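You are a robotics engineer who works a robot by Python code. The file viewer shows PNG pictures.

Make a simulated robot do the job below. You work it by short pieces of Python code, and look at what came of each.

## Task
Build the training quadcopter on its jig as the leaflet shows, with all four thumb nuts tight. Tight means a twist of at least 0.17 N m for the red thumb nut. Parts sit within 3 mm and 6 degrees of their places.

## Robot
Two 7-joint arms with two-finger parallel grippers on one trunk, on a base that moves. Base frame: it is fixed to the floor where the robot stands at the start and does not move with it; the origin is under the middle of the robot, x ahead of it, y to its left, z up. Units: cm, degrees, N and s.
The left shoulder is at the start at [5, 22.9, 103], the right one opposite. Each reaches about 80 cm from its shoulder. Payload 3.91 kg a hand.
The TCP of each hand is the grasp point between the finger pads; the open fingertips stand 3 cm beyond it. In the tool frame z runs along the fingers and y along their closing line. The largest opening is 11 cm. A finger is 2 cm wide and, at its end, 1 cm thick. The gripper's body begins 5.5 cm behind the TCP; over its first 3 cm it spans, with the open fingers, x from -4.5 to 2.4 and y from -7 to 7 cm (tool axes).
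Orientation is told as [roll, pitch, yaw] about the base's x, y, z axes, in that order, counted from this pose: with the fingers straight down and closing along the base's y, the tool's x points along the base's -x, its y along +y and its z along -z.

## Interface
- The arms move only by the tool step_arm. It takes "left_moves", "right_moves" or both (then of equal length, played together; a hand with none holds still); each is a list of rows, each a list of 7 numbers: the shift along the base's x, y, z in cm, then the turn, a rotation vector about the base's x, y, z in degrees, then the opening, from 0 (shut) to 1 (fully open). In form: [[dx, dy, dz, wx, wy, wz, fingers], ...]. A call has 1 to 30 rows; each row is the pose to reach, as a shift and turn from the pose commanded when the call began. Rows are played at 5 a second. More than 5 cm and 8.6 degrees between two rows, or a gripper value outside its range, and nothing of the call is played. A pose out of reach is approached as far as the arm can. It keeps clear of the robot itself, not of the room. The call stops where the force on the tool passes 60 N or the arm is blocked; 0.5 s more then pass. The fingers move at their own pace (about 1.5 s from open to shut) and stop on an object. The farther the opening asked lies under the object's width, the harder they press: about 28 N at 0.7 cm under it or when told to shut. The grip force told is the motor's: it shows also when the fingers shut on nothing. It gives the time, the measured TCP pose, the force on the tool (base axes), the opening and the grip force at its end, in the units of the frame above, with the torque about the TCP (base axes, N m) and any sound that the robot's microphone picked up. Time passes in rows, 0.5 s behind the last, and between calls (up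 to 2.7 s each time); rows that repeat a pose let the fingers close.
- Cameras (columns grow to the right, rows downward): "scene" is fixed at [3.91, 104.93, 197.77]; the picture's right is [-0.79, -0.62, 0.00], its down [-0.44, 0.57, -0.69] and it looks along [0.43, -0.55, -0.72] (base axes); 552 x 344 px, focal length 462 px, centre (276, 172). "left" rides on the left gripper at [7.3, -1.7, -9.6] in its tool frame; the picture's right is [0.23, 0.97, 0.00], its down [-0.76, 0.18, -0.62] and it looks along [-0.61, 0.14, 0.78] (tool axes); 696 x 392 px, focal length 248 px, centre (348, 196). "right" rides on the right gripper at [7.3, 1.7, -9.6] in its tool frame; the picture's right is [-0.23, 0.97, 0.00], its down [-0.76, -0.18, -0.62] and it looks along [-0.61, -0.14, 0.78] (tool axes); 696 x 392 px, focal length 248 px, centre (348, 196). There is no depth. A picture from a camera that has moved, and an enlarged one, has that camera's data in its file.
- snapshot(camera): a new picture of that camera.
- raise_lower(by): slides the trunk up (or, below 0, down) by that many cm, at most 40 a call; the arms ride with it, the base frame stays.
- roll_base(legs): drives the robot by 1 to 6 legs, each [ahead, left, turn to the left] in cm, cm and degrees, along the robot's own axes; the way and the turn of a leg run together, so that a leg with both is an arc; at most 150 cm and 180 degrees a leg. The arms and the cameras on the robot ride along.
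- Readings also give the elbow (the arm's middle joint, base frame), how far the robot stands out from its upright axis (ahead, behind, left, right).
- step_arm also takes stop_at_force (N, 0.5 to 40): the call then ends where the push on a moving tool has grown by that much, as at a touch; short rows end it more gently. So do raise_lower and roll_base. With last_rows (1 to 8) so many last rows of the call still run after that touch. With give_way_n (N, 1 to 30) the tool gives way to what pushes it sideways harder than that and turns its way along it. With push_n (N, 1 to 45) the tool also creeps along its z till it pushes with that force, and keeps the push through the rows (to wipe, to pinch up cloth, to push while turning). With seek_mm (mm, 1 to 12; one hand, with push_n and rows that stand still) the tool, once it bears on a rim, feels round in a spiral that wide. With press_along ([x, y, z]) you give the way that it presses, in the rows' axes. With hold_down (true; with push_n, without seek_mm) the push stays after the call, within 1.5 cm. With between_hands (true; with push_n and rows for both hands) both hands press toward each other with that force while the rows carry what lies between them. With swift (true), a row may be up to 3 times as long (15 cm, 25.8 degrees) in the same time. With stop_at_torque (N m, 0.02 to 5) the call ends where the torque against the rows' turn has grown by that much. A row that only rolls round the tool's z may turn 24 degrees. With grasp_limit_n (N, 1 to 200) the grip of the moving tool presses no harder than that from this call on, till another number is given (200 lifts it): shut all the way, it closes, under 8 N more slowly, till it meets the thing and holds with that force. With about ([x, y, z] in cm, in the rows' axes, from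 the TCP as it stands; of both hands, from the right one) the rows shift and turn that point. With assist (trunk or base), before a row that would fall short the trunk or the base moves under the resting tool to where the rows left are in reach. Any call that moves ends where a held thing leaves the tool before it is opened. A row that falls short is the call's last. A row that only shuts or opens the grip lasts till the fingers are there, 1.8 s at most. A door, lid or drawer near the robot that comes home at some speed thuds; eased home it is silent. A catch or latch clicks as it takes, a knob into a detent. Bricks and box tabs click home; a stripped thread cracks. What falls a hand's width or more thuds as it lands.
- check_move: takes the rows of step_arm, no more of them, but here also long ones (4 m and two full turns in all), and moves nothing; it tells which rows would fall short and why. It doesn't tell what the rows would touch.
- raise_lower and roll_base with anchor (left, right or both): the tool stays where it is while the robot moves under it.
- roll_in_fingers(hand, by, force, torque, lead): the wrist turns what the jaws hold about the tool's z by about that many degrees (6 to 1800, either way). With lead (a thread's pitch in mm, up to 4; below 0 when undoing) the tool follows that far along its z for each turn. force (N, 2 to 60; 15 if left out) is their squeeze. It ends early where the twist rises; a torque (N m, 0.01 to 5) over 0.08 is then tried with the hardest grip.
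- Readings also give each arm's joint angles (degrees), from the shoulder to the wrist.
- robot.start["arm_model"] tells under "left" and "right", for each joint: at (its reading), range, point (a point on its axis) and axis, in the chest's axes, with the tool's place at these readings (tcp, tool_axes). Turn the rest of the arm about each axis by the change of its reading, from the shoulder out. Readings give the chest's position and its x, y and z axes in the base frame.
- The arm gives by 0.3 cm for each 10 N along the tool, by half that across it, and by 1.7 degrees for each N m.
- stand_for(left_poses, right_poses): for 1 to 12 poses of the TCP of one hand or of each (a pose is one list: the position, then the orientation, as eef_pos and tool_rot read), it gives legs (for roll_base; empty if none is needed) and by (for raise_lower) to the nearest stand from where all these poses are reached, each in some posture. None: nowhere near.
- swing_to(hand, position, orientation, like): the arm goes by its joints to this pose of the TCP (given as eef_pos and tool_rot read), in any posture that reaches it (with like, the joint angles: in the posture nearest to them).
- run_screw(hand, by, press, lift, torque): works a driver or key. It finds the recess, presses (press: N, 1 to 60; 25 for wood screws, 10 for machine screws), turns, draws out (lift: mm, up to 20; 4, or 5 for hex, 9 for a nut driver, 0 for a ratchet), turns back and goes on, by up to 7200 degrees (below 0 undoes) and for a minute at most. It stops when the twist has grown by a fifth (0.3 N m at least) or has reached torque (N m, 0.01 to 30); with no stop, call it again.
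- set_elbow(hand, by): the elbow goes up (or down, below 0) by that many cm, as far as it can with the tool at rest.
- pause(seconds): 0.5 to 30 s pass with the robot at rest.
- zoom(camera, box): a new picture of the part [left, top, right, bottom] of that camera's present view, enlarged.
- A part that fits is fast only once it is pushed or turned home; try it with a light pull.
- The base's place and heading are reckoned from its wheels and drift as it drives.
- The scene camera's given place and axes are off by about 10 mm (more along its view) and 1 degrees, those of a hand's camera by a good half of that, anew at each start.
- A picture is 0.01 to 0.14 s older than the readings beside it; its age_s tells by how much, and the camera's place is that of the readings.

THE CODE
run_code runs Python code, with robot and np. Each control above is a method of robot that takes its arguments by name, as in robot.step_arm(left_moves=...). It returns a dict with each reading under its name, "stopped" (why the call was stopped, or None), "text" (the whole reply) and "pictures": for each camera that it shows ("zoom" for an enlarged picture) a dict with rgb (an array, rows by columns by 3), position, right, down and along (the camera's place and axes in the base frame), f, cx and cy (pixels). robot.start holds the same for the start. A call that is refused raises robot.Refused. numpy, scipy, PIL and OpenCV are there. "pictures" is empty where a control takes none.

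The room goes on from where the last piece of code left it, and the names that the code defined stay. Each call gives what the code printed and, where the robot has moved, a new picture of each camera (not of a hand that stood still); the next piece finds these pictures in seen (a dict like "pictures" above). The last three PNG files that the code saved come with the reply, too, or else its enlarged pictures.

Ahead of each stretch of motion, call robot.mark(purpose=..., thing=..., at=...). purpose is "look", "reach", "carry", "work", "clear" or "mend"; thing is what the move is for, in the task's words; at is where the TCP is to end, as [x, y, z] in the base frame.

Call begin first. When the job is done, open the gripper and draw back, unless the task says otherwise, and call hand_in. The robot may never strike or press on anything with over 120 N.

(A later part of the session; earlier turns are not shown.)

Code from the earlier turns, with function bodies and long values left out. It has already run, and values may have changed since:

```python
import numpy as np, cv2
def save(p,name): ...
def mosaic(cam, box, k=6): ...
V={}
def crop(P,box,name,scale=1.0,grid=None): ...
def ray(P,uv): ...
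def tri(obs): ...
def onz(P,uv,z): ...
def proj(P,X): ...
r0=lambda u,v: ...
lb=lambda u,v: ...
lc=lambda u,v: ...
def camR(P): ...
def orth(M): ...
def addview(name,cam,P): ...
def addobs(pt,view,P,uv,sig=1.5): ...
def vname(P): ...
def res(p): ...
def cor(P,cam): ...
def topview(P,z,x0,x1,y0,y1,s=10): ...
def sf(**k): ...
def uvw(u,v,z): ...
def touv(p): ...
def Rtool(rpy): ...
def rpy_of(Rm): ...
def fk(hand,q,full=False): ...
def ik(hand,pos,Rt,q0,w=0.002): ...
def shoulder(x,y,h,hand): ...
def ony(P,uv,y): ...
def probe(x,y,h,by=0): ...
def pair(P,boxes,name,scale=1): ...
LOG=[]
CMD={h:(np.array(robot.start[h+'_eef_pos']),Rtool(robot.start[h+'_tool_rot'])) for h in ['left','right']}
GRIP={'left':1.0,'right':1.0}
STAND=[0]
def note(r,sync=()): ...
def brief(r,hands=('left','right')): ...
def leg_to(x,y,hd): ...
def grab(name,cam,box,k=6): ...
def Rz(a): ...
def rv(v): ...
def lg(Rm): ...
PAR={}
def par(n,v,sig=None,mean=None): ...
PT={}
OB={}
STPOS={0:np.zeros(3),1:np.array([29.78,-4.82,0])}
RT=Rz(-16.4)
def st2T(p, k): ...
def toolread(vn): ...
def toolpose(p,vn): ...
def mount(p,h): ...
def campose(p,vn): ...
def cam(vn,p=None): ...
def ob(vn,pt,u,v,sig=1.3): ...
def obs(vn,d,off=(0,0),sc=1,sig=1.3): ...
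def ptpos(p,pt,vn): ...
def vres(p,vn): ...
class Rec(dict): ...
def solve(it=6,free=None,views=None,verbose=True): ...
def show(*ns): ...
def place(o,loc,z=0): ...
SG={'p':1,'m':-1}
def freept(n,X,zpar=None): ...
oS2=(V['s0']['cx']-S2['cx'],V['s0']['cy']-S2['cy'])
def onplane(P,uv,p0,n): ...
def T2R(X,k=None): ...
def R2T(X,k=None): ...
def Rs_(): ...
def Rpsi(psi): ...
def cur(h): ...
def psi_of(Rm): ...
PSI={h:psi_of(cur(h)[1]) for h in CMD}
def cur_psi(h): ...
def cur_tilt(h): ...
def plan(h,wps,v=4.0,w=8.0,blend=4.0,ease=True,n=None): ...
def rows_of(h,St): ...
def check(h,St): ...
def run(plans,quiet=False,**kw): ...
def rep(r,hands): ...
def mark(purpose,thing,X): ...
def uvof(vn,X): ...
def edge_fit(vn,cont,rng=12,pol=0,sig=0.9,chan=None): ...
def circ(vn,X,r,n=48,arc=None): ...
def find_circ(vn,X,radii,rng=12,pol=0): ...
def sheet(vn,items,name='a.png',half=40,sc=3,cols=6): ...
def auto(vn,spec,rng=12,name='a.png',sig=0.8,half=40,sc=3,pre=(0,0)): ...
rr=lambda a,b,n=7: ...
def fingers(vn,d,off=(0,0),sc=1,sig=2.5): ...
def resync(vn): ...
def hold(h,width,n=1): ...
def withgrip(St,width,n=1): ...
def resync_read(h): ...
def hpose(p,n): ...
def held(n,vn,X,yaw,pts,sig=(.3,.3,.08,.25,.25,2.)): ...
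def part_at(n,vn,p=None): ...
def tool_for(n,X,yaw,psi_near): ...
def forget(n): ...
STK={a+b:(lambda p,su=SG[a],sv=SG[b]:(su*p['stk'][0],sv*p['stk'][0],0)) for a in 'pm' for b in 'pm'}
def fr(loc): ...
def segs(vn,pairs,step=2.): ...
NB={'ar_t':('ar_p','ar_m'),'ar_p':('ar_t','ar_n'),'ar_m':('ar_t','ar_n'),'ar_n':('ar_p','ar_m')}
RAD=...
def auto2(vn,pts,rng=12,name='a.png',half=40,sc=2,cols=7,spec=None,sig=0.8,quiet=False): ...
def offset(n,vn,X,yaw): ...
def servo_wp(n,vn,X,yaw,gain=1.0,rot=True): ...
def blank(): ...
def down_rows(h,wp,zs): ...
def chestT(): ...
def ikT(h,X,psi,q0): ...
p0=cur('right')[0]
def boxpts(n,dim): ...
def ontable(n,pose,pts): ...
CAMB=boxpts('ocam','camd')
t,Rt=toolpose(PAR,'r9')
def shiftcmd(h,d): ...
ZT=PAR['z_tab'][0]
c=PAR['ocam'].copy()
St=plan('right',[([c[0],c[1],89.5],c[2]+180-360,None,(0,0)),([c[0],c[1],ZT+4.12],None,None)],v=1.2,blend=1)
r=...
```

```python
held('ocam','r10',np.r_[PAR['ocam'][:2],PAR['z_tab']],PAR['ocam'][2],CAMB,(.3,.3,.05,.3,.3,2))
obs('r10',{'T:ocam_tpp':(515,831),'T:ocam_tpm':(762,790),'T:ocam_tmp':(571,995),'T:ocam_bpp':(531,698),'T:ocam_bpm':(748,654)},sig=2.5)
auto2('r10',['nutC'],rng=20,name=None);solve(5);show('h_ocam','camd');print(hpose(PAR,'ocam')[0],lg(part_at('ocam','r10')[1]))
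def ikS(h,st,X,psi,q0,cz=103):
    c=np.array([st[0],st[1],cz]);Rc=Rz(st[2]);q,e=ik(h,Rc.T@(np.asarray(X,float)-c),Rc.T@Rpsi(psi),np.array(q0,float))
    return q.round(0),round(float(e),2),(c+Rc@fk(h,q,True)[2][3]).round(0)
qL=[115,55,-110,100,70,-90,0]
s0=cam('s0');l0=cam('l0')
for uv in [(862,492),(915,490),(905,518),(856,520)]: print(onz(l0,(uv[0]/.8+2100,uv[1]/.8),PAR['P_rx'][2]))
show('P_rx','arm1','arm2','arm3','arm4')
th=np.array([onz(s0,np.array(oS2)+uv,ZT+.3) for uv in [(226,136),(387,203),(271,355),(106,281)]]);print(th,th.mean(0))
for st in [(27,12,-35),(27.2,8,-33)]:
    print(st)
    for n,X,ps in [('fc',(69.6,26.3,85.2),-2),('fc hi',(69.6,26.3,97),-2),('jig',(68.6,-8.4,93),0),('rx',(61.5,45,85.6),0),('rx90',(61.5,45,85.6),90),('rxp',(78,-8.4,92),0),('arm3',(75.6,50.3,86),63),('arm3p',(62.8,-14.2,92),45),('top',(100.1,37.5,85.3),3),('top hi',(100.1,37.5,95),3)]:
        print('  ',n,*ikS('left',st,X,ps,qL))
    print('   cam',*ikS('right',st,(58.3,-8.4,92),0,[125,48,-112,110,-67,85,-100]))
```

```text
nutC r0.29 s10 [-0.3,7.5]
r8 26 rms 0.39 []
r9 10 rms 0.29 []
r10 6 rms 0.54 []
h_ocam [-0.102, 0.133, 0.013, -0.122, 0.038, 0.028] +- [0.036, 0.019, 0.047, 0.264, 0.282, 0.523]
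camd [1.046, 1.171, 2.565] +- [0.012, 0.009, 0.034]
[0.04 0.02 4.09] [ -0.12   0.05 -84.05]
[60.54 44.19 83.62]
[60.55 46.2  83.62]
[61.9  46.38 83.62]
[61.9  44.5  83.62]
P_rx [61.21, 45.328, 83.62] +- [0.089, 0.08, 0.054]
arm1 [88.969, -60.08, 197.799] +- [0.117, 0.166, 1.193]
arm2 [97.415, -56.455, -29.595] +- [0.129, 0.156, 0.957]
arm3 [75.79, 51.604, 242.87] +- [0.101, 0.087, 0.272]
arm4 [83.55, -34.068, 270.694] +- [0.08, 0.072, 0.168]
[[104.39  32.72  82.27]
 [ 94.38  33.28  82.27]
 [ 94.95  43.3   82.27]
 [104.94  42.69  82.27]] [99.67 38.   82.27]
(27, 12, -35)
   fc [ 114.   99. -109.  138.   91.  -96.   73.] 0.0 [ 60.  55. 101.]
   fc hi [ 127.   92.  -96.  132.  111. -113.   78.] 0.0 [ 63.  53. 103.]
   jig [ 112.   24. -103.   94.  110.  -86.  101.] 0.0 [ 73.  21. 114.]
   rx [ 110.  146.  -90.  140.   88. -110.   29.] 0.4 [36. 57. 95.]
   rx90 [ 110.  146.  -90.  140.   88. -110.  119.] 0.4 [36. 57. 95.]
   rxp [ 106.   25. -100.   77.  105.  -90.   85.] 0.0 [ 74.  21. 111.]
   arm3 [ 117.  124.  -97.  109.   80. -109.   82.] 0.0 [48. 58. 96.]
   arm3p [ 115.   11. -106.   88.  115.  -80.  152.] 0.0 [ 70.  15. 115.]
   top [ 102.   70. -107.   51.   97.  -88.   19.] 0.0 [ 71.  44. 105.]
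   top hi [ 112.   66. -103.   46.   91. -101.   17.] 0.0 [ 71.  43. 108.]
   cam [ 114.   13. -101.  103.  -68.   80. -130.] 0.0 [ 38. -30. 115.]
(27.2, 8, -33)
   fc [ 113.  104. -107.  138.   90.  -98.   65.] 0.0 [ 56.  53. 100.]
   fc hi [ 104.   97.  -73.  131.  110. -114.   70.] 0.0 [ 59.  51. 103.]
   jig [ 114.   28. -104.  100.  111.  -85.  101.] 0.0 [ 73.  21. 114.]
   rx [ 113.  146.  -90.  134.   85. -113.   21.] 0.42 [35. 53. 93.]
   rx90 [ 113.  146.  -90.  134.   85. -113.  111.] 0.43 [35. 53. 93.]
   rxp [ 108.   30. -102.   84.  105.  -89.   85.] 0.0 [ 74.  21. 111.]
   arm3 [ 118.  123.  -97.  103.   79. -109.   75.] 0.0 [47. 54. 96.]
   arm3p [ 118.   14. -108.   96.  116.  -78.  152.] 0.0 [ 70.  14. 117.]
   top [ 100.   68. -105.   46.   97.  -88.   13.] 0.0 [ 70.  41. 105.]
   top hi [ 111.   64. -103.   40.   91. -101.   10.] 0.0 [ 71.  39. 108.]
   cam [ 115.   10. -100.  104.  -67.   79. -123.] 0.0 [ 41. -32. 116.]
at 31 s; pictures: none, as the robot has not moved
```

```python
def drive(u,v,th,gain=1.035):
    c,Rc=chestT();h0=lg(Rc)[2];a=np.radians(th-h0)
    L=Rz(-h0-np.degrees(a)/2)@np.array([u-c[0],v-c[1],0])/np.sinc(a/2/np.pi)
    leg=[float(L[0]),float(L[1]),float((th-h0)/gain)];print('leg',leg)
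    old={h:(CMD[h][0].copy(),CMD[h][1].copy()) for h in CMD};r0_=LOG[-1]
    k0=STAND[0];Rs0,ts0=st2T(PAR,k0)
    r=note(robot.roll_base(legs=[leg]))
    k=k0+1;STAND[0]=k;STPOS[k]=np.array(r['chest position'])*[1,1,0]
    Rw,tw=RT.T@Rs0,RT.T@ts0;d=Rw@STPOS[k]+tw-STPOS[k]
    par('st%d'%k,[d[0],d[1],PAR['st%d'%k0][2]+leg[2]*(gain-1)],[1.5,1.5,2.])
    dR=Rz(lg(orth(np.array(r['chest axes']).T)@orth(np.array(r0_['chest axes']).T).T)[2])
    for h in CMD:
        CMD[h]=(dR@(old[h][0]-np.array(r0_['chest position'])*[1,1,0])+STPOS[k],dR@old[h][1]);PSI[h]+=th-h0
    rep(r,['left','right']);c,Rc=chestT();print('chest',c,lg(Rc)[2]);return r
p0=cur('right')[0]
St=plan('right',[(p0+[0,0,8],None,None,(0,0)),([88,-30,99],-175,None),([68.6,-11.4,100],-60,None)],v=3.5,w=8.3,blend=4)
print(len(St),check('right',St))
mark('carry','orange camera (step 4)',fr((-10.3,0,4.1)))
r=run({'right':St})
if not r['stopped']: r=drive(32.3,-11,0)
```

```text
29 every row is in reach
t=37.3 stopped=None chest z 102.95
 right: T [ 68.15 -11.3   99.92] psi -59.8 dpos [-0.45  0.1  -0.08] drot [ 0.05 -0.09  0.23] F [0.61 0.36 0.  ] M [ 0.07  0.01 -0.02] w 2.29 g 28.2
   q [130.1, 54.3, -104.4, 119.7, -61.2, 95.1, -23.2] elbow [ 70.49 -41.05 115.25]
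   right joints allow a turn about the tool's z of : [210.0, -150.0]
leg [5.389995480134202, 0.584330616944404, -32.221448125969204]
t=39.4 stopped=None chest z 102.98
 left: T [ 66.83  12.25 110.92] psi 0.6 dpos [-0.04 -0.05 -0.03] drot [ 0.1 -0.1  0.1] F [ 0.11 -0.34 -0.3 ] M [ 0.02 -0.02  0.04] w 10.99 g 0.0
   q [-14.5, 138.8, 45.0, 105.2, 140.9, -94.2, 43.5] elbow [ 44.19  31.73 126.26]
 right: T [ 67.39 -31.56  99.95] psi -92.7 dpos [-0.28  0.23 -0.05] drot [-0.1  -0.1   0.13] F [-0.77 -0.51 -0.5 ] M [0.01 0.01 0.  ] w 2.29 g 27.8
   q [130.1, 54.3, -104.4, 119.6, -61.2, 95.1, -23.1] elbow [ 52.71 -57.8  115.19]
chest [ 32.11 -10.84 102.98] 0.5202021849371282
at 39 s; pictures: scene, right, left
```

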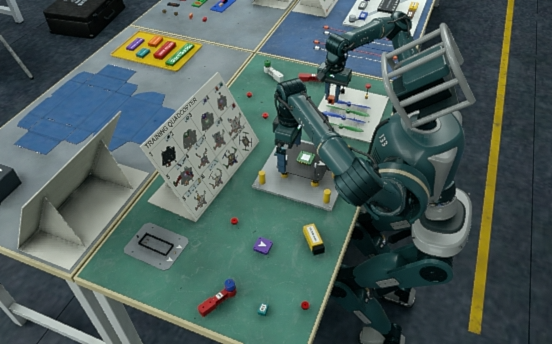

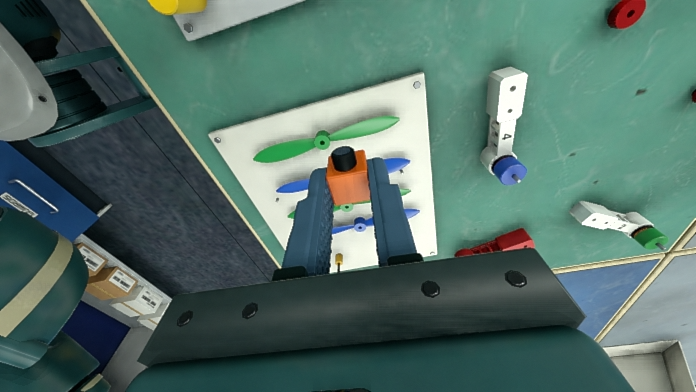

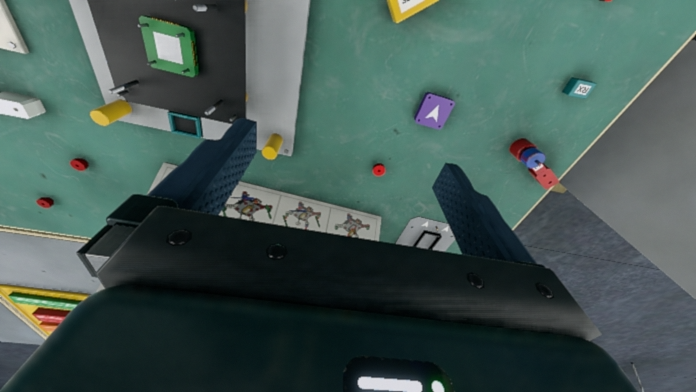

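```python
grab('l2','left',[30,0,600,250]);grab('r11','right',[160,0,696,260])
def coarse(vn,d):
    b=V[vn]['box'];k=V[vn]['rgb'].shape[1]/(b[2]-b[0])
    for pt,(u,v) in d.items(): ob(vn,pt,(u-b[0])*k,(v-b[1])*k,8)
coarse('l2',dict(nutB=(379,171),nutC=(78,165),nutD=(45,203),post_pp=(270,153)));coarse('r11',dict(nutC=(628,13),tb_mp=(218,140),tb_pp=(417,85),prop1=(322,143)))
solve(5,free=['st2'],views=['l2','r11']);show('st2')
OB['l2']={};OB['r11']={}
RAD.update({'fc_':([.193],1),'arm1h1':([.3],1),'arm2h1':([.3],1),'arm3h1':([.3],1),'arm4h1':([.3],1),'arm1h2':([.245],1),'arm2h2':([.245],1),'arm3h2':([.245],1),'arm4h2':([.245],1),'prop':(rr(.2,.28,5),1),'tb_':([.42,.45,.48],0),'jb_':([.42,.45,.48],0)})
for k in '1234': RAD[f'arm{k}shaft']=([.11],0)
auto2('l2',['nutB','nutC','nutD','post_pp','post_pm','stud_pm','stud_pp','stud_mp','cu_pm','fc_pp','fc_pm','fc_mp','fc_mm','arm3h1','arm3h2','arm4h1','jb_pp'],rng=14,cols=9)
auto2('r11',['nutC','prop1','prop4','arm4h1','arm4h2','arm4shaft','arm2h1','arm2h2','arm1h1','tb_mp','tb_pp','tb_pm','jb_mm'],rng=14,name='b.png',cols=9)
solve(6);show('st2','cal_left','cal_right','fc','z_fc','z_tab','fz','frame')
```

```text
l2 4 rms 0.63 []
r11 4 rms 0.70 []
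st2 [0.189, -0.162, 0.669] +- [0.066, 0.142, 0.146]
nutB r0.29 s14 [-3.0,5.2] | nutC r0.29 s12 [-1.1,5.8] | nutD r0.29 s11 [-0.6,5.3] | post_pp r1.00 s7 [-3.3,7.9] | post_pm r1.00 s8 [-2.0,8.2] | stud_pm r0.15 s10 [-2.1,9.2] | stud_pp r0.15 s12 [-3.4,9.4] | stud_mp r0.15 s13 [-2.9,13.1] | cu_pm r0.00 s10 [-1.6,8.5] | fc_pp r0.19 s18 [-4.2,5.8] | fc_pm r0.19 s17 [-3.9,6.0] | fc_mp r0.19 s16 [-4.6,6.5] | fc_mm r0.19 s17 [-4.2,6.6] | arm3h1 r0.30 s15 [-4.0,5.2] | arm3h2 r0.24 s16 [-4.5,5.3] | arm4h1 outside | jb_pp r0.42 s7 [-1.1,5.1]
nutC r0.29 s12 [3.8,1.9] | prop1 r0.28 s17 [0.4,1.4] | prop4 r0.28 s21 [0.9,0.4] | arm4h1 r0.30 s14 [4.3,1.3] | arm4h2 r0.24 s16 [3.9,1.1] | arm4shaft r0.11 s8 [1.4,2.2] | arm2h1 r0.30 s16 [6.7,-4.5] | arm2h2 r0.24 s17 [5.1,-3.2] | arm1h1 r0.30 s17 [0.4,-2.4] | tb_mp r0.42 s8 [6.8,0.6] | tb_pp r0.42 s6 [-1.7,4.2] | tb_pm r0.45 s9 [-2.5,0.9] | jb_mm r0.42 s5 [10.6,1.9]
r10 6 rms 0.54 []
l2 16 rms 0.45 []
r11 13 rms 0.32 []
st2 [0.103, -0.187, 0.723] +- [0.067, 0.07, 0.079]
cal_left [-0.34, 0.483, -0.358, 0.452, 0.233, -0.097] +- [0.022, 0.024, 0.039, 0.068, 0.057, 0.056]
cal_right [-0.306, -0.652, -1.073, 0.211, 0.782, -0.422] +- [0.014, 0.015, 0.031, 0.043, 0.04, 0.04]
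fc [69.572, 26.308, -1.925] +- [0.069, 0.062, 0.194]
z_fc [83.178] +- [0.042]
z_tab [82.005] +- [0.049]
fz [87.988] +- [0.035]
frame [68.617, -8.387, 0.295] +- [0.056, 0.056, 0.077]
at 39 s; pictures: a.png, b.png
```

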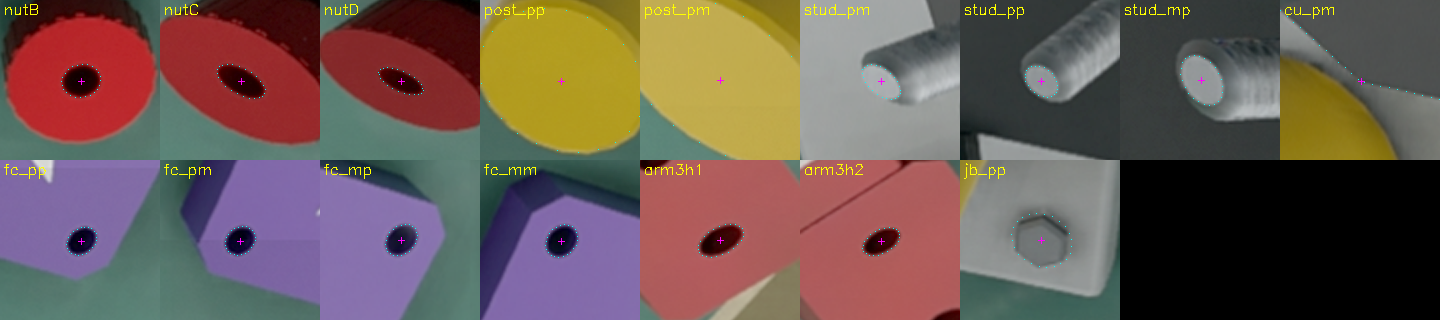

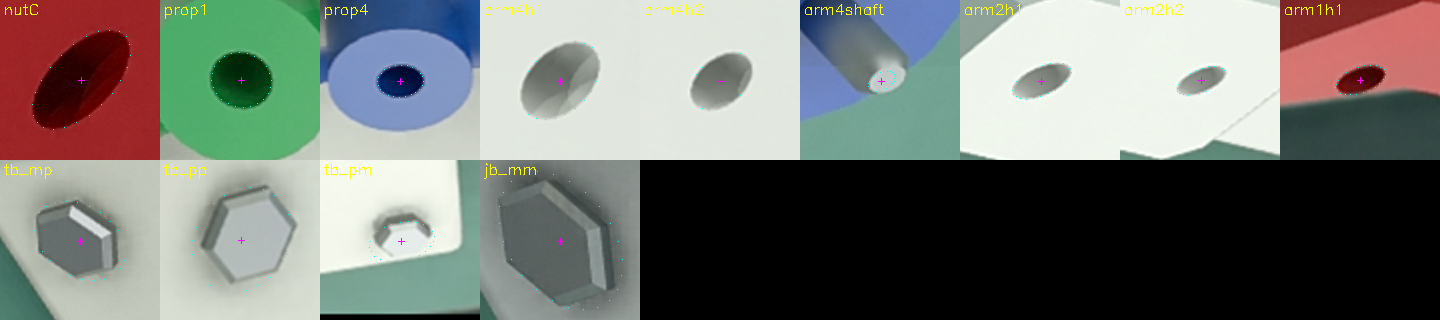

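```python
for k in ('tb_mp','tb_pp','tb_pm','jb_mm','arm4shaft'): OB['r11'].pop(k)
OB['l2'].pop('jb_pp')
for k in '1234': RAD[f'arm{k}shaft']=([.15],0)
solve(4,verbose=0)
f=PAR['fc'];ZT=PAR['z_tab'][0]
q0=np.array(LOG[-1]['left_joint angles']);c,Rc=chestT()
for qq in ([115,70,-110,110,90,-90,60],[100,70,-80,110,100,-100,60],[70,80,-50,110,100,-100,60]):
    q1,e,el=ikT('left',[f[0],f[1],95],f[2],qq);print(q1,e,el)
    for t in np.linspace(0,1,7):
        p,Rt,P_,_=fk('left',q0+(q1-q0)*t,True);print('   ',c+Rc@p,Rc@Rt[:,2],c+Rc@P_[3])
```

```text
[ 121.33   76.64 -104.44  112.3   102.78 -102.14   33.59] 0.0 [ 44.6   41.69 107.27]
    [ 66.88  11.99 110.85] [ 0.  0. -1.] [ 44.16  31.33 126.11]
    [ 64.76  24.13 111.67] [ 0.11 -0.03 -0.99] [ 35.72  35.74 122.86]
    [ 61.91  31.96 107.95] [ 0.16 -0.13 -0.98] [ 30.95  39.27 116.41]
    [ 61.68  34.23 101.93] [ 0.15 -0.25 -0.96] [ 30.82  41.67 109.44]
    [64.1  32.07 96.98] [ 0.09 -0.3  -0.95] [ 34.59  42.83 104.67]
    [67.2  28.36 94.71] [ 0.02 -0.23 -0.97] [ 40.09  42.79 103.89]
    [69.54 26.29 95.  ] [ 0.  0. -1.] [ 44.6   41.69 107.27]
[ 100.03   76.84  -80.27  112.3    99.83 -107.06   34.61] 0.0 [ 45.39  41.73 104.88]
    [ 66.88  11.99 110.85] [ 0.  0. -1.] [ 44.16  31.33 126.11]
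    [ 65.15  23.13 111.51] [ 0.1  -0.01 -1.  ] [ 36.89  35.66 122.99]
    [ 62.62  30.77 108.44] [ 0.13 -0.08 -0.99] [ 32.55  39.13 117.27]
    [ 61.95  33.85 103.14] [ 0.12 -0.17 -0.98] [ 31.96  41.54 110.82]
    [63.67 32.88 98.21] [ 0.07 -0.22 -0.97] [ 34.86  42.78 105.69]
    [66.64 29.61 95.38] [ 0.02 -0.17 -0.98] [ 39.97  42.81 103.48]
    [69.54 26.29 95.  ] [ 0.  0. -1.] [ 45.39  41.73 104.88]
[  75.22   73.99  -51.44  112.3    95.71 -114.     35.62] 0.0 [ 46.65  41.37 101.62]
    [ 66.88  11.99 110.85] [ 0.  0. -1.] [ 44.16  31.33 126.11]
    [ 65.54  22.08 111.25] [ 0.08 -0.   -1.  ] [ 38.26  35.74 122.84]
    [ 63.47  29.33 108.63] [ 0.1  -0.05 -0.99] [ 34.64  39.24 117.54]
    [ 62.63  32.92 104.04] [ 0.09 -0.11 -0.99] [ 33.96  41.64 111.45]
    [63.76 32.95 99.33] [ 0.05 -0.15 -0.99] [ 36.24  42.81 105.99]
    [66.39 30.31 96.08] [ 0.01 -0.12 -0.99] [ 40.85  42.71 102.43]
    [69.54 26.29 95.  ] [ 0. -0. -1.] [ 46.65  41.37 101.62]
at 39 s; pictures: none, as the robot has not moved
```

```python
Xh=np.array([f[0],f[1],94.])
mark('reach','purple board (step 3)',[f[0],f[1],ZT+3.2])
r=note(robot.swing_to(hand='left',position=[float(x) for x in T2R(Xh)],orientation=[float(x) for x in rpy_of(Rs_().T@Rpsi(f[2]))],like=[121,76,-104,112,103,-102,34]))
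if r['stopped']: resync_read('left')
else: CMD['left']=(T2R(Xh),Rs_().T@Rpsi(f[2]))
PSI['left']=f[2];rep(r,['left'])
grab('l3','left',[150,20,560,230])
auto2('l3',['fc_pp','fc_pm','fc_mp','fc_mm','nutB'],rng=16)
solve(5);show('fc','z_fc','z_tab','cal_left');print(toolpose(PAR,'l3')[0]-cur('left')[0])
```

```text
t=44.0 stopped=None chest z 102.98
 left: T [69.51 26.16 93.94] psi -1.9 dpos [-0.02 -0.13 -0.06] drot [0.   0.   0.02] F [ 1.16 -0.32 -1.1 ] M [0.02 0.   0.  ] w 10.99 g 0.1
   q [113.3, 77.4, -97.1, 112.8, 101.0, -102.3, 33.9] elbow [ 44.7   41.84 106.29]
fc_pp r0.19 s17 [-12.7,-4.3] | fc_pm r0.19 s16 [-14.0,-4.7] | fc_mp r0.19 s9 [-13.8,-5.9] | fc_mm r0.19 s15 [-15.1,-6.4] | nutB r0.29 s12 [-12.6,-1.1]
l2 15 rms 0.31 []
r11 8 rms 0.13 []
l3 5 rms 0.18 []
fc [69.506, 26.266, -1.934] +- [0.07, 0.062, 0.139]
z_fc [83.2] +- [0.04]
z_tab [82.004] +- [0.049]
cal_left [-0.34, 0.489, -0.325, 0.5, 0.238, -0.125] +- [0.022, 0.024, 0.038, 0.068, 0.056, 0.054]
[-0.   -0.03 -0.03]
at 44 s; pictures: scene, left, a.png
```

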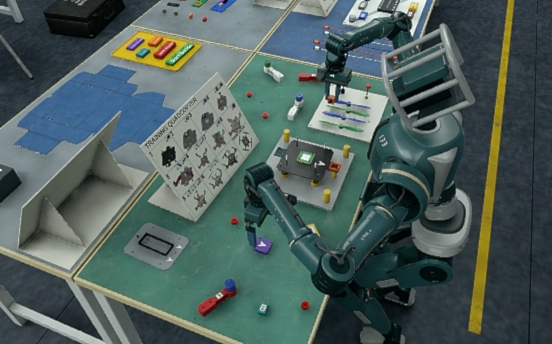

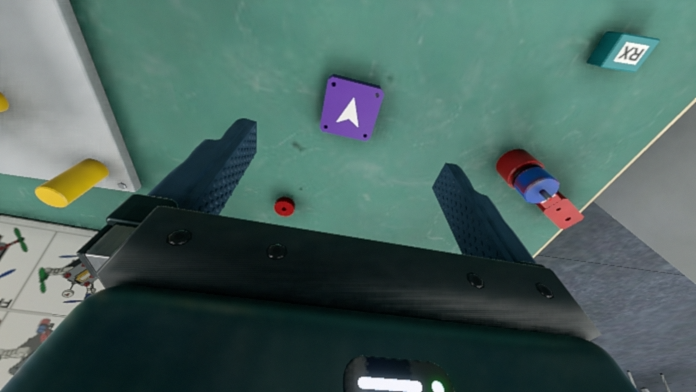

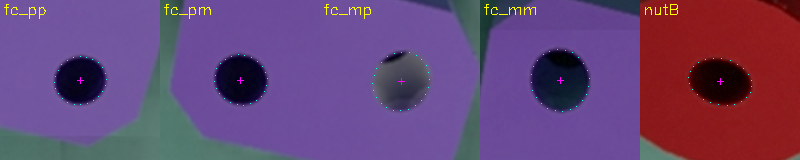

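```python
f=PAR['fc'].copy();ZT=PAR['z_tab'][0]
St=plan('left',[([f[0],f[1],88],f[2],6.2,(0,0)),([f[0],f[1],ZT+3.25],None,None)],v=1.3,blend=1)
r=run({'left':St},stop_at_force=6)
if not r['stopped']: r=run({'left':hold('left',3.7,2)})
grab('l4','left',[230,90,470,250])
held('fc','l4',np.r_[f[:2],PAR['z_fc']],f[2],STK,(.3,.3,.06,.25,.25,2));RAD['T:fc']=([.193],1)
auto2('l4',[f'T:fc_{k}' for k in STK]+['nutB'],rng=25)
solve(5);show('h_fc');print(hpose(PAR,'fc')[0],lg(part_at('fc','l4')[1]),toolpose(PAR,'l4')[0]-cur('left')[0])
```

```text
t=48.0 stopped=None chest z 102.98
 left: T [69.69 26.28 85.31] psi -2.0 dpos [0.18 0.01 0.06] drot [-0.2   0.11 -0.08] F [-0.39  0.11  0.1 ] M [-0.02  0.02  0.02] w 6.19 g 0.1
   q [106.7, 79.3, -105.7, 115.9, 93.2, -89.3, 33.6] elbow [ 44.22  42.19 104.71]
   left joints allow a turn about the tool's z of : [200.0, -130.0]
t=48.9 stopped=None chest z 102.98
 left: T [69.69 26.28 85.29] psi -1.9 dpos [0.18 0.01 0.04] drot [-0.1   0.1   0.02] F [ 0.03 -0.63 -0.2 ] M [-0.03 -0.01  0.  ] w 4.51 g 22.9
   q [106.7, 79.3, -105.7, 115.9, 93.2, -89.3, 33.6] elbow [ 44.22  42.19 104.71]
   left_mean force : [0.03, 0.06, -0.07]
   right_mean force : [0.28, 0.03, 0.04]
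   left joints allow a turn about the tool's z of : [200.0, -130.0]
T:fc_pp r0.19 s17 [-3.2,7.0] | T:fc_pm r0.19 s15 [-1.3,8.2] | T:fc_mp r0.19 s7 [-4.8,9.9] | T:fc_mm r0.19 s13 [-2.7,11.6] | nutB outside
r11 8 rms 0.13 []
l3 5 rms 0.18 []
l4 4 rms 0.09 []
h_fc [-0.109, -0.001, 0.012, 0.023, 0.005, -0.09] +- [0.024, 0.016, 0.035, 0.197, 0.19, 0.118]
[ 0.07 -0.01  2.13] [-0.02  0.01 -1.85] [0.18 0.01 0.06]
at 49 s; pictures: scene, left, a.png
```

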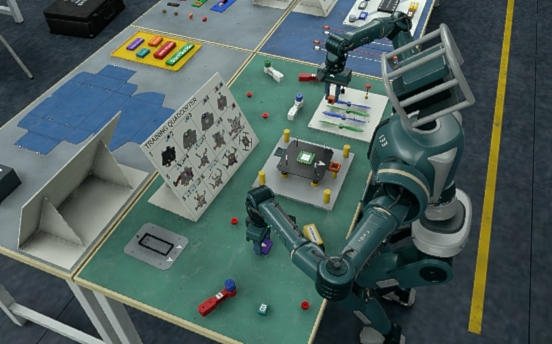

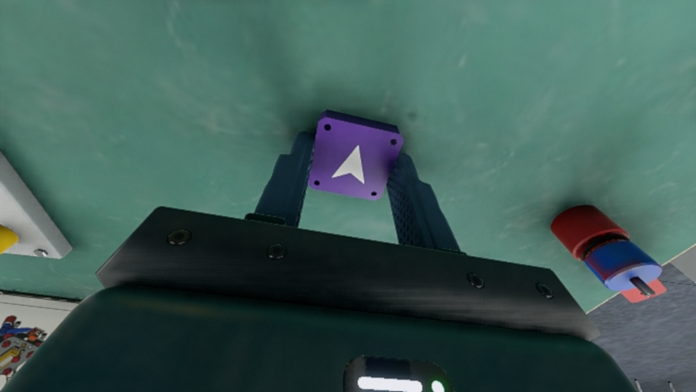

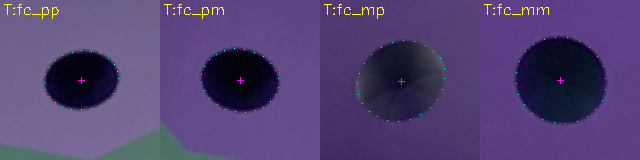

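```python
def visible(vn,pts,margin=25):
    cam(vn);H,W=V[vn]['rgb'].shape[:2];out=[]
    for pt in pts:
        uv=uvof(vn,ptpos(PAR,pt,vn))
        if margin<uv[0]<W-margin and margin<uv[1]<H-margin: out.append(pt)
    return out
Xh,ps,tl=tool_for('fc',fr((0,0,2.3+.55+1.2)),PAR['frame'][2],0)
p0=cur('left')[0]
St=plan('left',[(p0+[0,-1,8],None,None),([Xh[0],8,98],None,None),(Xh+[0,0,3.8],ps,None,tl),(Xh,None,None)],v=3.2,blend=3.5)
St=np.vstack([St[:-1],(St[-2:-1]+St[-1:])/2,St[-1:]])
print(len(St),check('left',St))
mark('carry','purple board (step 3)',Xh-[0,0,2])
r=run({'left':St})
grab('l5','left',[150,0,560,260]);save(cv2.resize(V['l5']['rgb'],None,fx=.45,fy=.45,interpolation=cv2.INTER_AREA),'b.png')
auto2('l5',visible('l5',['ar_t','ar_p','ar_m','ar_n','stud_mm','stud_mp','pin_mm','pin_mp']+[f'T:fc_{k}' for k in STK]),rng=20)
solve(5);offset('fc','l5',fr((0,0,2.1)),PAR['frame'][2]);print(toolpose(PAR,'l5')[0]-cur('left')[0])
```

```text
17 every row is in reach
t=52.6 stopped=None chest z 103.04
 left: T [68.77 -8.47 94.17] psi -0.0 dpos [ 0.12 -0.11 -0.02] drot [-0.13 -0.12 -0.23] F [ 0.25  0.14 -0.8 ] M [-0.01  0.02  0.02] w 4.51 g 22.3
   q [113.8, 20.5, -96.3, 107.9, 111.8, -85.3, 84.7] elbow [ 64.39  21.43 114.69]
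   left joints allow a turn about the tool's z of : [260.0, -120.0]
ar_t r0.00 s21 [-15.1,8.8] | ar_p r0.00 s21 [-13.9,7.0] | ar_m r0.00 s23 [-13.9,7.4] | ar_n r0.00 s22 [-13.8,7.1] | stud_mm r0.15 s8 [-18.7,10.5] | stud_mp r0.15 s14 [-18.1,8.6] | pin_mp r0.10 s13 [-16.6,7.4] | T:fc_pp r0.19 s19 [-0.1,0.4] | T:fc_pm r0.19 s18 [-0.0,0.5] | T:fc_mp r0.19 s12 [-0.3,0.5] | T:fc_mm r0.19 s16 [-0.0,0.6]
l3 5 rms 0.18 []
l4 4 rms 0.24 []
l5 11 rms 0.25 []
fc minus target: [ 0.05 -0.08  1.93] rot [-0.11 -0.09 -0.25]
[ 0.08 -0.12 -0.03]
at 53 s; pictures: scene, left, b.png, a.png
```

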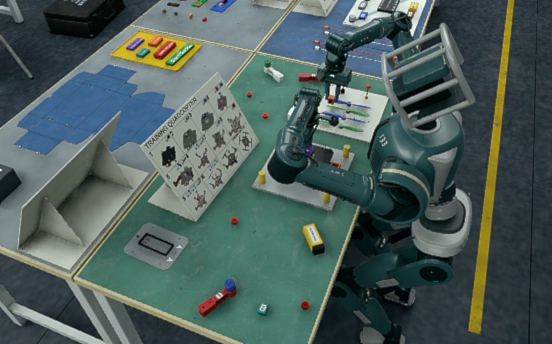

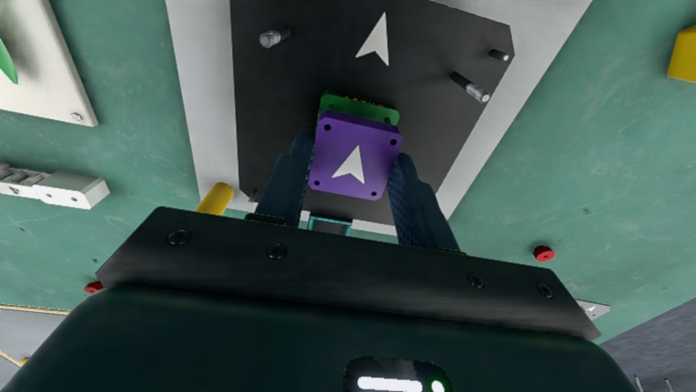

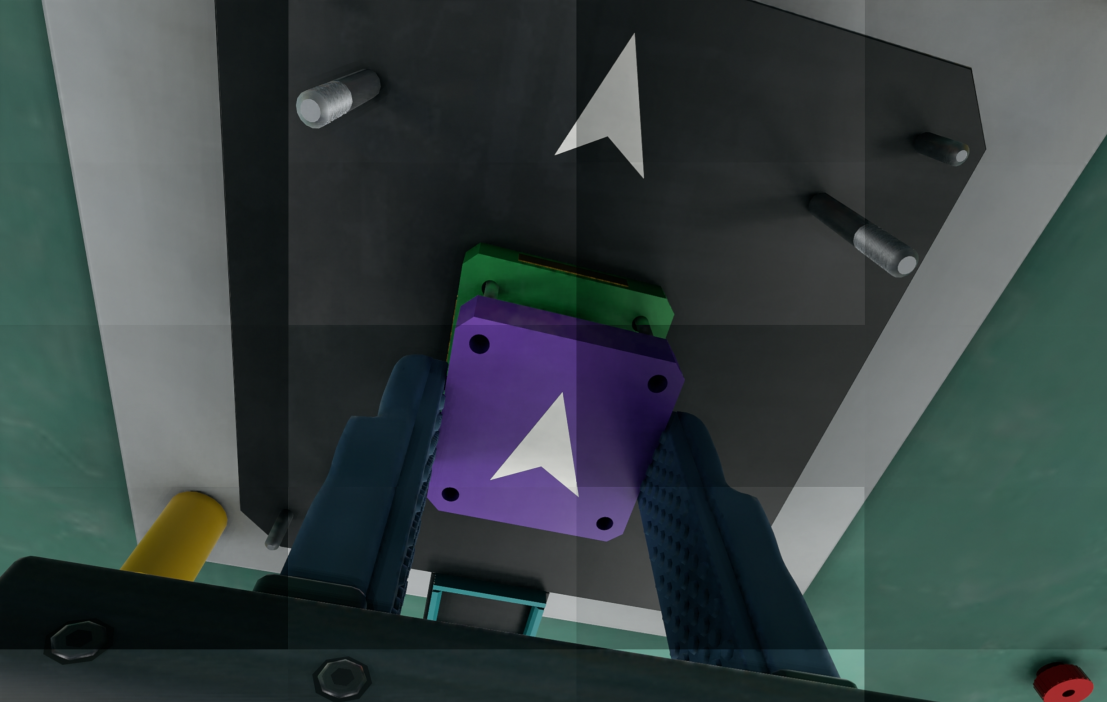

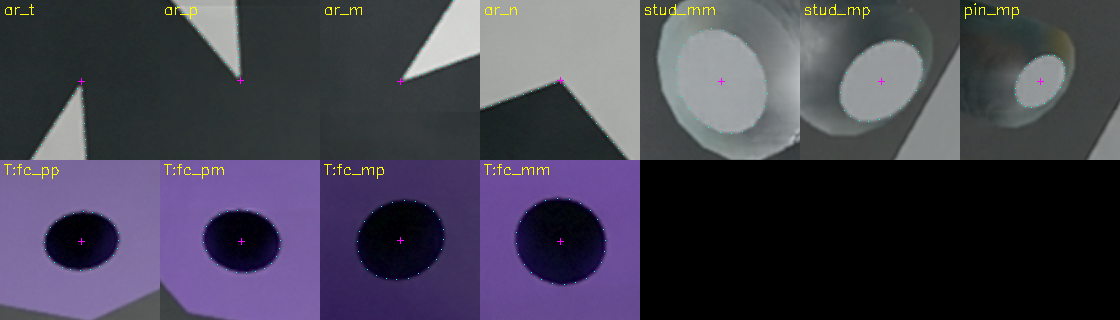

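```python
wp=servo_wp('fc','l5',fr((0,0,2.1+1.8)),PAR['frame'][2],gain=.6)
r=run({'left':down_rows('left',wp,[0,.2,.35,.5,.7,1.0,1.3,1.55,1.7,1.8,1.9])},stop_at_force=6)
grab('l6','left',[150,0,560,230])
auto2('l6',visible('l6',['ar_t','ar_p','ar_m','ar_n','stud_mm','stud_mp','pin_mm','pin_mp']+[f'T:fc_{k}' for k in STK]),rng=20)
solve(5);offset('fc','l6',fr((0,0,2.1)),PAR['frame'][2]);print(toolpose(PAR,'l6')[0]-cur('left')[0])
```

```text
t=55.1 stopped=None chest z 103.04
 left: T [68.67 -8.29 92.19] psi 0.4 dpos [ 0.07 -0.01  0.02] drot [-0.09 -0.18  0.02] F [-0.52 -1.1   1.2 ] M [ 0.02 -0.02  0.03] w 4.51 g 22.3
   q [112.0, 20.8, -97.8, 109.5, 109.5, -83.5, 86.0] elbow [ 64.52  21.44 113.93]
   left joints allow a turn about the tool's z of : [260.0, -120.0]
ar_t r0.00 s21 [-7.2,11.0] | ar_p r0.00 s21 [-6.0,6.7] | ar_m r0.00 s23 [-4.6,7.9] | ar_n r0.00 s21 [-5.0,7.8] | stud_mm r0.15 s6 [-1.2,15.4] | stud_mp r0.15 s11 [-12.6,4.4] | pin_mp r0.10 s12 [-11.8,4.8] | T:fc_pp r0.19 s13 [-0.7,0.4] | T:fc_pm r0.19 s11 [-0.4,-0.0] | T:fc_mp r0.19 s9 [-0.4,0.3] | T:fc_mm r0.19 s11 [-0.3,0.3]
l4 4 rms 0.36 []
l5 11 rms 0.22 []
l6 11 rms 0.39 []
fc minus target: [-0.02  0.05 -0.01] rot [-0.08 -0.09  0.04]
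[ 0.05 -0.04  0.05]
at 55 s; pictures: scene, left, a.png
```

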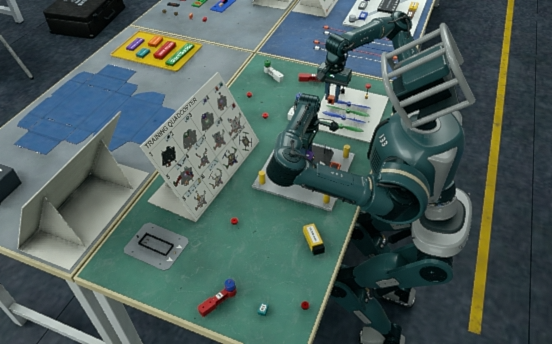

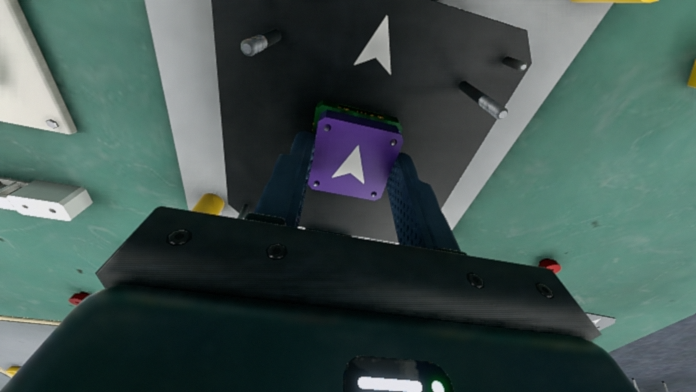

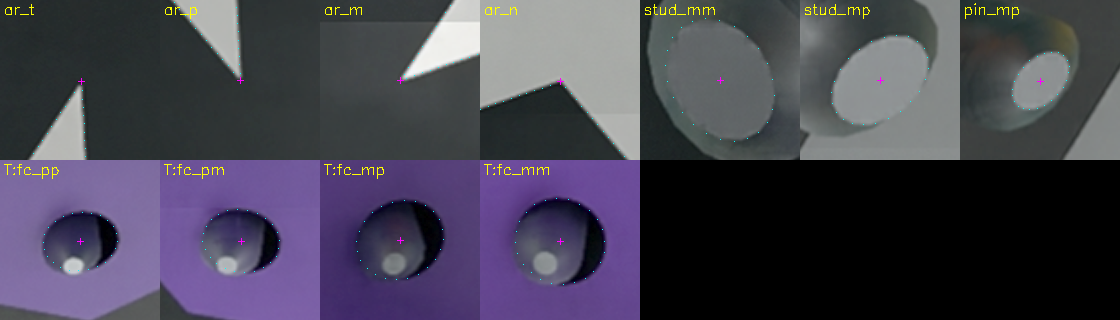

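```python
pk=PAR['pko'];CT=fr((pk[0],0,0))
Xh,ps,tl=tool_for('ocam',CT+[0,0,.8+.5],PAR['frame'][2]+180,0);print(Xh,ps,tl,cur('right')[0],cur_psi('right'))
StR=plan('right',[([61,-16,99],-25,None),(Xh+[0,0,4],ps,None,tl),(Xh,None,None)],v=2.5,blend=3.5)
print(len(StR),check('right',StR))
for du in (1,2,3,4):
    print(du,check('right',plan('right',[([61,-16,99],-25,None),(Xh+[du,0,4],ps,None,tl),(Xh+[du,0,-1.3],None,None)],v=2.5,blend=3.5)))
```

```text
[58.33 -8.45 93.4 ] 0.5909712596047152 [-0.02 -0.03] [ 67.69 -31.83 100.  ] -92.79391421057841
16 every row is in reach
1 right hand would fall short: row 16 (row 16: the arm would meet the other arm; short by 0.4 cm and 0.0 degrees; the last pose is in reach with the trunk moved by -5.0 cm; with assist the robot looks for a place from which the rows are in reach)
2 right hand would fall short: row 16 (row 16: the arm would meet the other arm; short by 0.7 cm and 0.0 degrees; the last pose is in reach with the trunk moved by -5.0 cm; with assist the robot looks for a place from which the rows are in reach)
3 right hand would fall short: row 12, 13, 14, 16 (row 12: the arm would meet the other arm; short by 0.6 cm and 2.0 degrees; the last pose is in reach with the trunk moved by 15.0 cm; with assist the robot looks for a place from which the rows are in reach)
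4 right hand would fall short: row 11, 12, 13, 14, 15, 16 (row 11: the arm would meet the other arm; short by 1.7 cm and 6.0 degrees; the last pose is in reach with the trunk moved by 15.0 cm; with assist the robot looks for a place from which the rows are in reach)
at 55 s; pictures: scene
```

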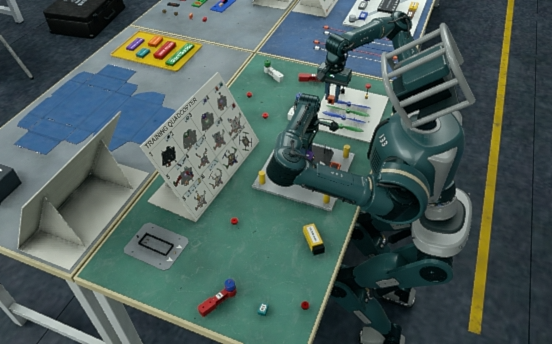

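```python
def delay(h,St,n):
    p,_=cur(h);s_=np.r_[p,cur_psi(h),cur_tilt(h),GRIP[h]];return np.vstack([s_]*n+[St])
def soft(St): return np.vstack([St[:-1],(St[-2:-1]+St[-1:])/2,St[-1:]])
p0=cur('left')[0]
mark('clear','purple board (step 3)',p0+[0,0,6])
r=run({'left':hold('left',5.7,1)},quiet=True)
RXP=np.array([61.2,45.33])
StL=plan('left',[(p0+[0,0,6.5],None,None,(0,0)),([66,15,99],None,None),([RXP[0],RXP[1],96],-3,4.6),([RXP[0],RXP[1],90.5],None,None)],v=3.6,blend=4)
print(len(StL),check('left',StL))
mark('carry','orange camera (step 4)',Xh-[0,0,1.3])
r=run({'left':StL,'right':delay('right',soft(StR),7)})
grab('r12','right',[120,40,600,270]);grab('l7','left',[260,40,450,190])
save(cv2.resize(V['r12']['rgb'],None,fx=.5,fy=.5,interpolation=cv2.INTER_AREA),'a.png');save(V['l7'],'b.png')
```

```text
20 every row is in reach
t=60.7 stopped=None chest z 102.99
 left: T [61.25 45.34 90.47] psi -3.1 dpos [ 0.05  0.01 -0.03] drot [ 0.01  0.2  -0.06] F [ 0.45 -0.23 -0.9 ] M [0.02 0.02 0.01] w 4.62 g 0.0
   q [108.6, 101.8, -93.1, 101.1, 89.3, -105.7, -4.2] elbow [ 32.57  42.76 101.56]
 right: T [58.07 -8.34 93.32] psi 0.5 dpos [-0.26  0.11 -0.08] drot [ 0.22 -0.37 -0.05] F [0.32 0.01 1.  ] M [ 0.03 -0.02 -0.01] w 2.29 g 27.9
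   q [115.3, 10.7, -90.9, 119.6, -66.7, 81.2, -73.0] elbow [ 65.08 -37.14 116.15]
   left joints allow a turn about the tool's z of : [160.0, -170.0]
   right joints allow a turn about the tool's z of : [270.0, -100.0]
at 61 s; pictures: scene, right, left, a.png, b.png
```

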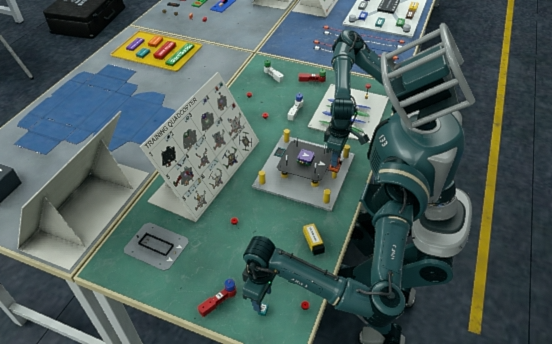

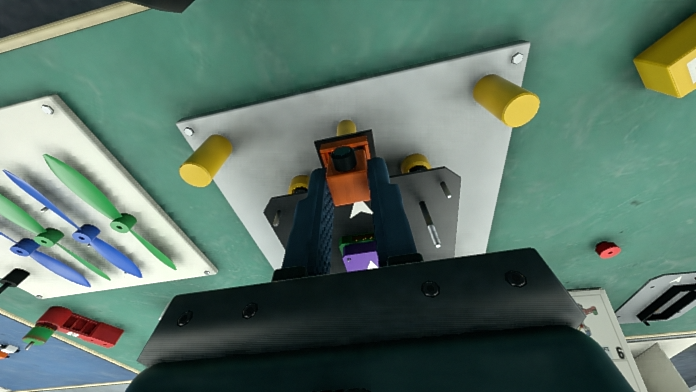

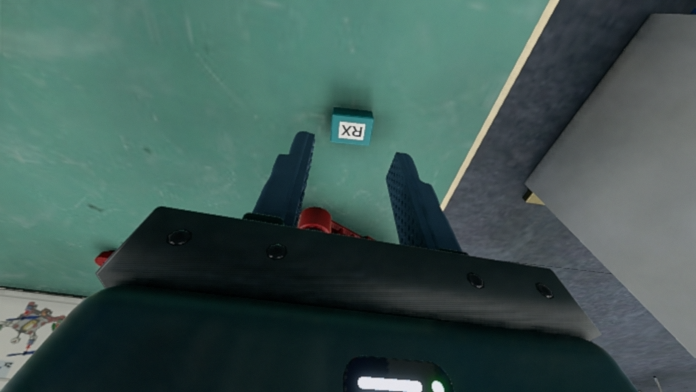

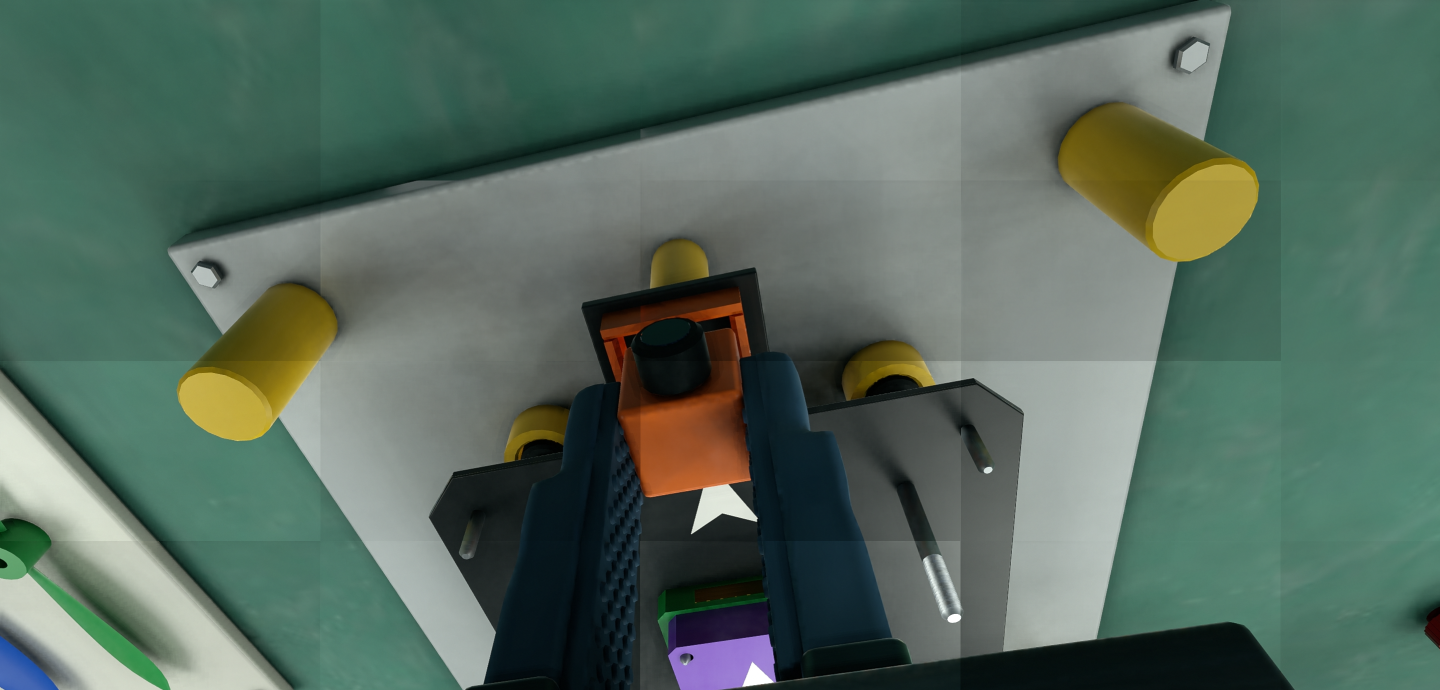

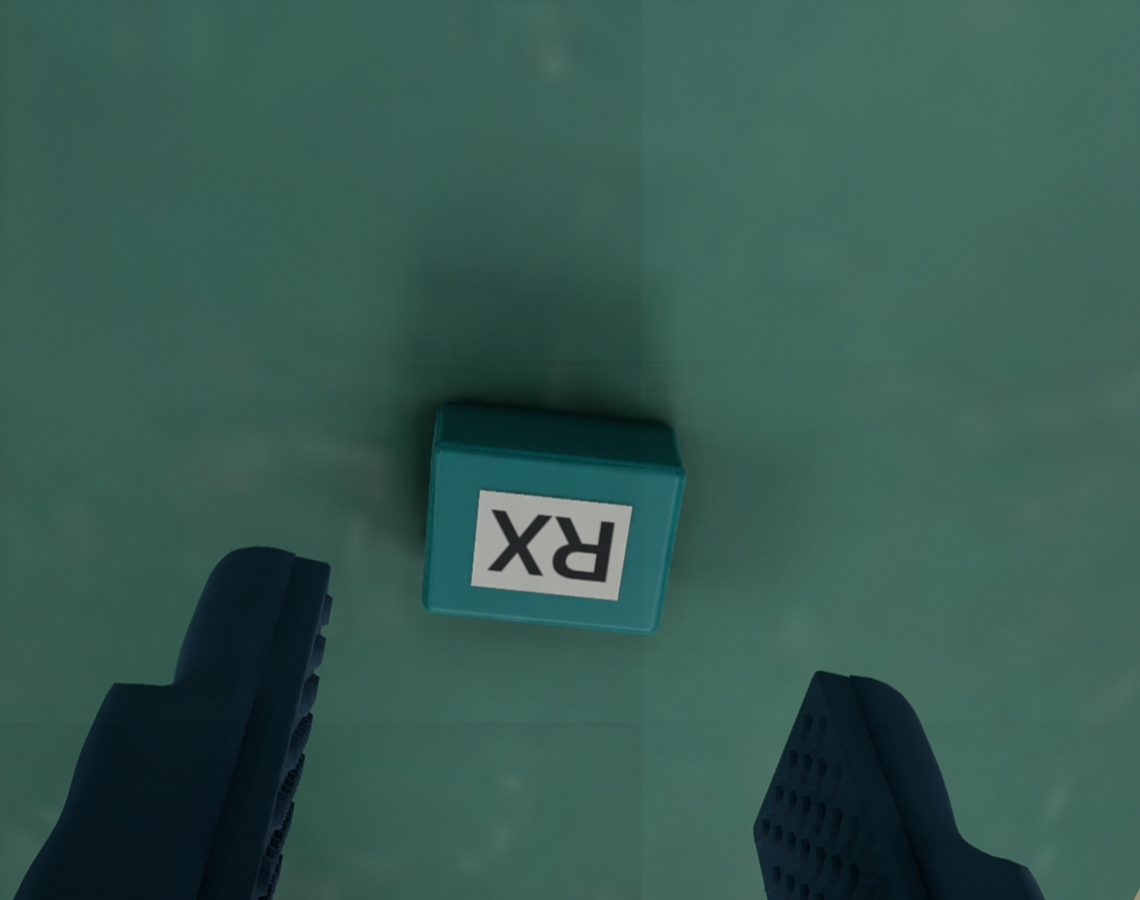

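```python
def overlay(vn,polys,name,sc=2,pad=50):
    Q=cam(vn);uvs=[proj(Q,np.array([ptpos(PAR,k,vn) if isinstance(k,str) else k for k in pl])) for pl in polys]
    al=np.vstack(uvs);H,W=Q['rgb'].shape[:2];l,t=np.maximum(al.min(0)-pad,0).astype(int);r_,b=np.minimum(al.max(0)+pad,[W,H]).astype(int)
    im=cv2.resize(np.asarray(Q['rgb'])[t:b,l:r_],None,fx=sc,fy=sc,interpolation=cv2.INTER_CUBIC);im=(255*(im/255.)**0.7).astype(np.uint8)
    for i,uv in enumerate(uvs):
        for a,b_ in zip(uv[:-1],uv[1:]):
            for t_ in np.linspace(0,1,max(2,int(np.linalg.norm(b_-a)*sc/7))):
                q=((a+(b_-a)*t_-[l,t])*sc-.5).round().astype(int);cv2.circle(im,(int(q[0]),int(q[1])),1,[(0,255,255),(255,0,255),(255,255,0)][i%3],-1)
    save(im,name);return (l,t)
def ring(pre): return [pre+k for k in('pp','pm','mm','mp','pp')]
NB.update({f'{n}t_{a}{b}':(f'{n}t_{a}{o[b]}',f'{n}t_{o[a]}{b}') for n in('pko','pkt') for a in 'pm' for b in 'pm' for o in [{'p':'m','m':'p'}]})
auto2('r12',['ar_m','ar_n','stud_mp','pin_mp','post_mp','post_mm','cv_mp','cv_mm'],rng=20,cols=8)
solve(5);offset('ocam','r12',CT,PAR['frame'][2]+180);print(toolpose(PAR,'r12')[0]-cur('right')[0])
overlay('r12',[ring('T:ocam_t'),ring('pkot_'),['T:ocam_tpp','T:ocam_bpp','T:ocam_bpm','T:ocam_tpm']],'b.png',2.5)
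par('rxd',[1.1,1.5,1.6],[.03,.03,.05]);par('rxl',[.66,.9]);RXB=boxpts('rx','rxd')
for a in 'pm':
    for b in 'pm': RXB[f'l{a}{b}']=lambda p,su=SG[a],sv=SG[b]:(su*p['rxl'][0],sv*p['rxl'][1],p['rxd'][2]+.01)
ontable('rxb',[61.2,45.3,0],RXB)
obs('l7',dict(rxb_lmm=(480,489),rxb_lmp=(633,506),rxb_lpp=(618,601),rxb_lpm=(471,586)),sig=1)
obs('l7',dict(rxb_tmm=(431,443),rxb_tmp=(688,467),rxb_tpp=(658,635),rxb_tpm=(421,611),rxb_bmm=(437,404),rxb_bmp=(673,424)),sig=2.5)
solve(5);show('rxb','rxd','rxl')
```

```text
ar_m r0.00 s26 [-2.4,-1.7] | ar_n r0.00 s27 [-1.9,-2.2] | stud_mp r0.15 s20 [-1.5,-3.8] | pin_mp r0.10 s21 [-1.4,-4.6] | post_mp r1.00 s9 [-1.5,0.2] | post_mm r1.00 s10 [-4.3,-0.9] | cv_mp r0.00 s17 [-0.7,-12.7] | cv_mm r0.00 s16 [-3.7,-5.7]
l5 11 rms 0.22 []
l6 11 rms 0.40 []
r12 8 rms 1.62 [('cv_mp', [-0.7, 5.7])]
ocam minus target: [-0.13  0.12  1.24] rot [ 0.26 -0.38 -0.05]
[-0.16  0.1  -0.06]
l6 11 rms 0.40 []
r12 8 rms 1.62 [('cv_mp', [-0.7, 5.7])]
l7 10 rms 0.93 []
rxb [61.231, 45.273, 4.282] +- [0.1, 0.077, 0.28]
rxd [1.071, 1.491, 1.573] +- [0.014, 0.013, 0.04]
rxl [0.612, 0.909] +- [0.007, 0.007]
at 61 s; pictures: a.png, b.png
```

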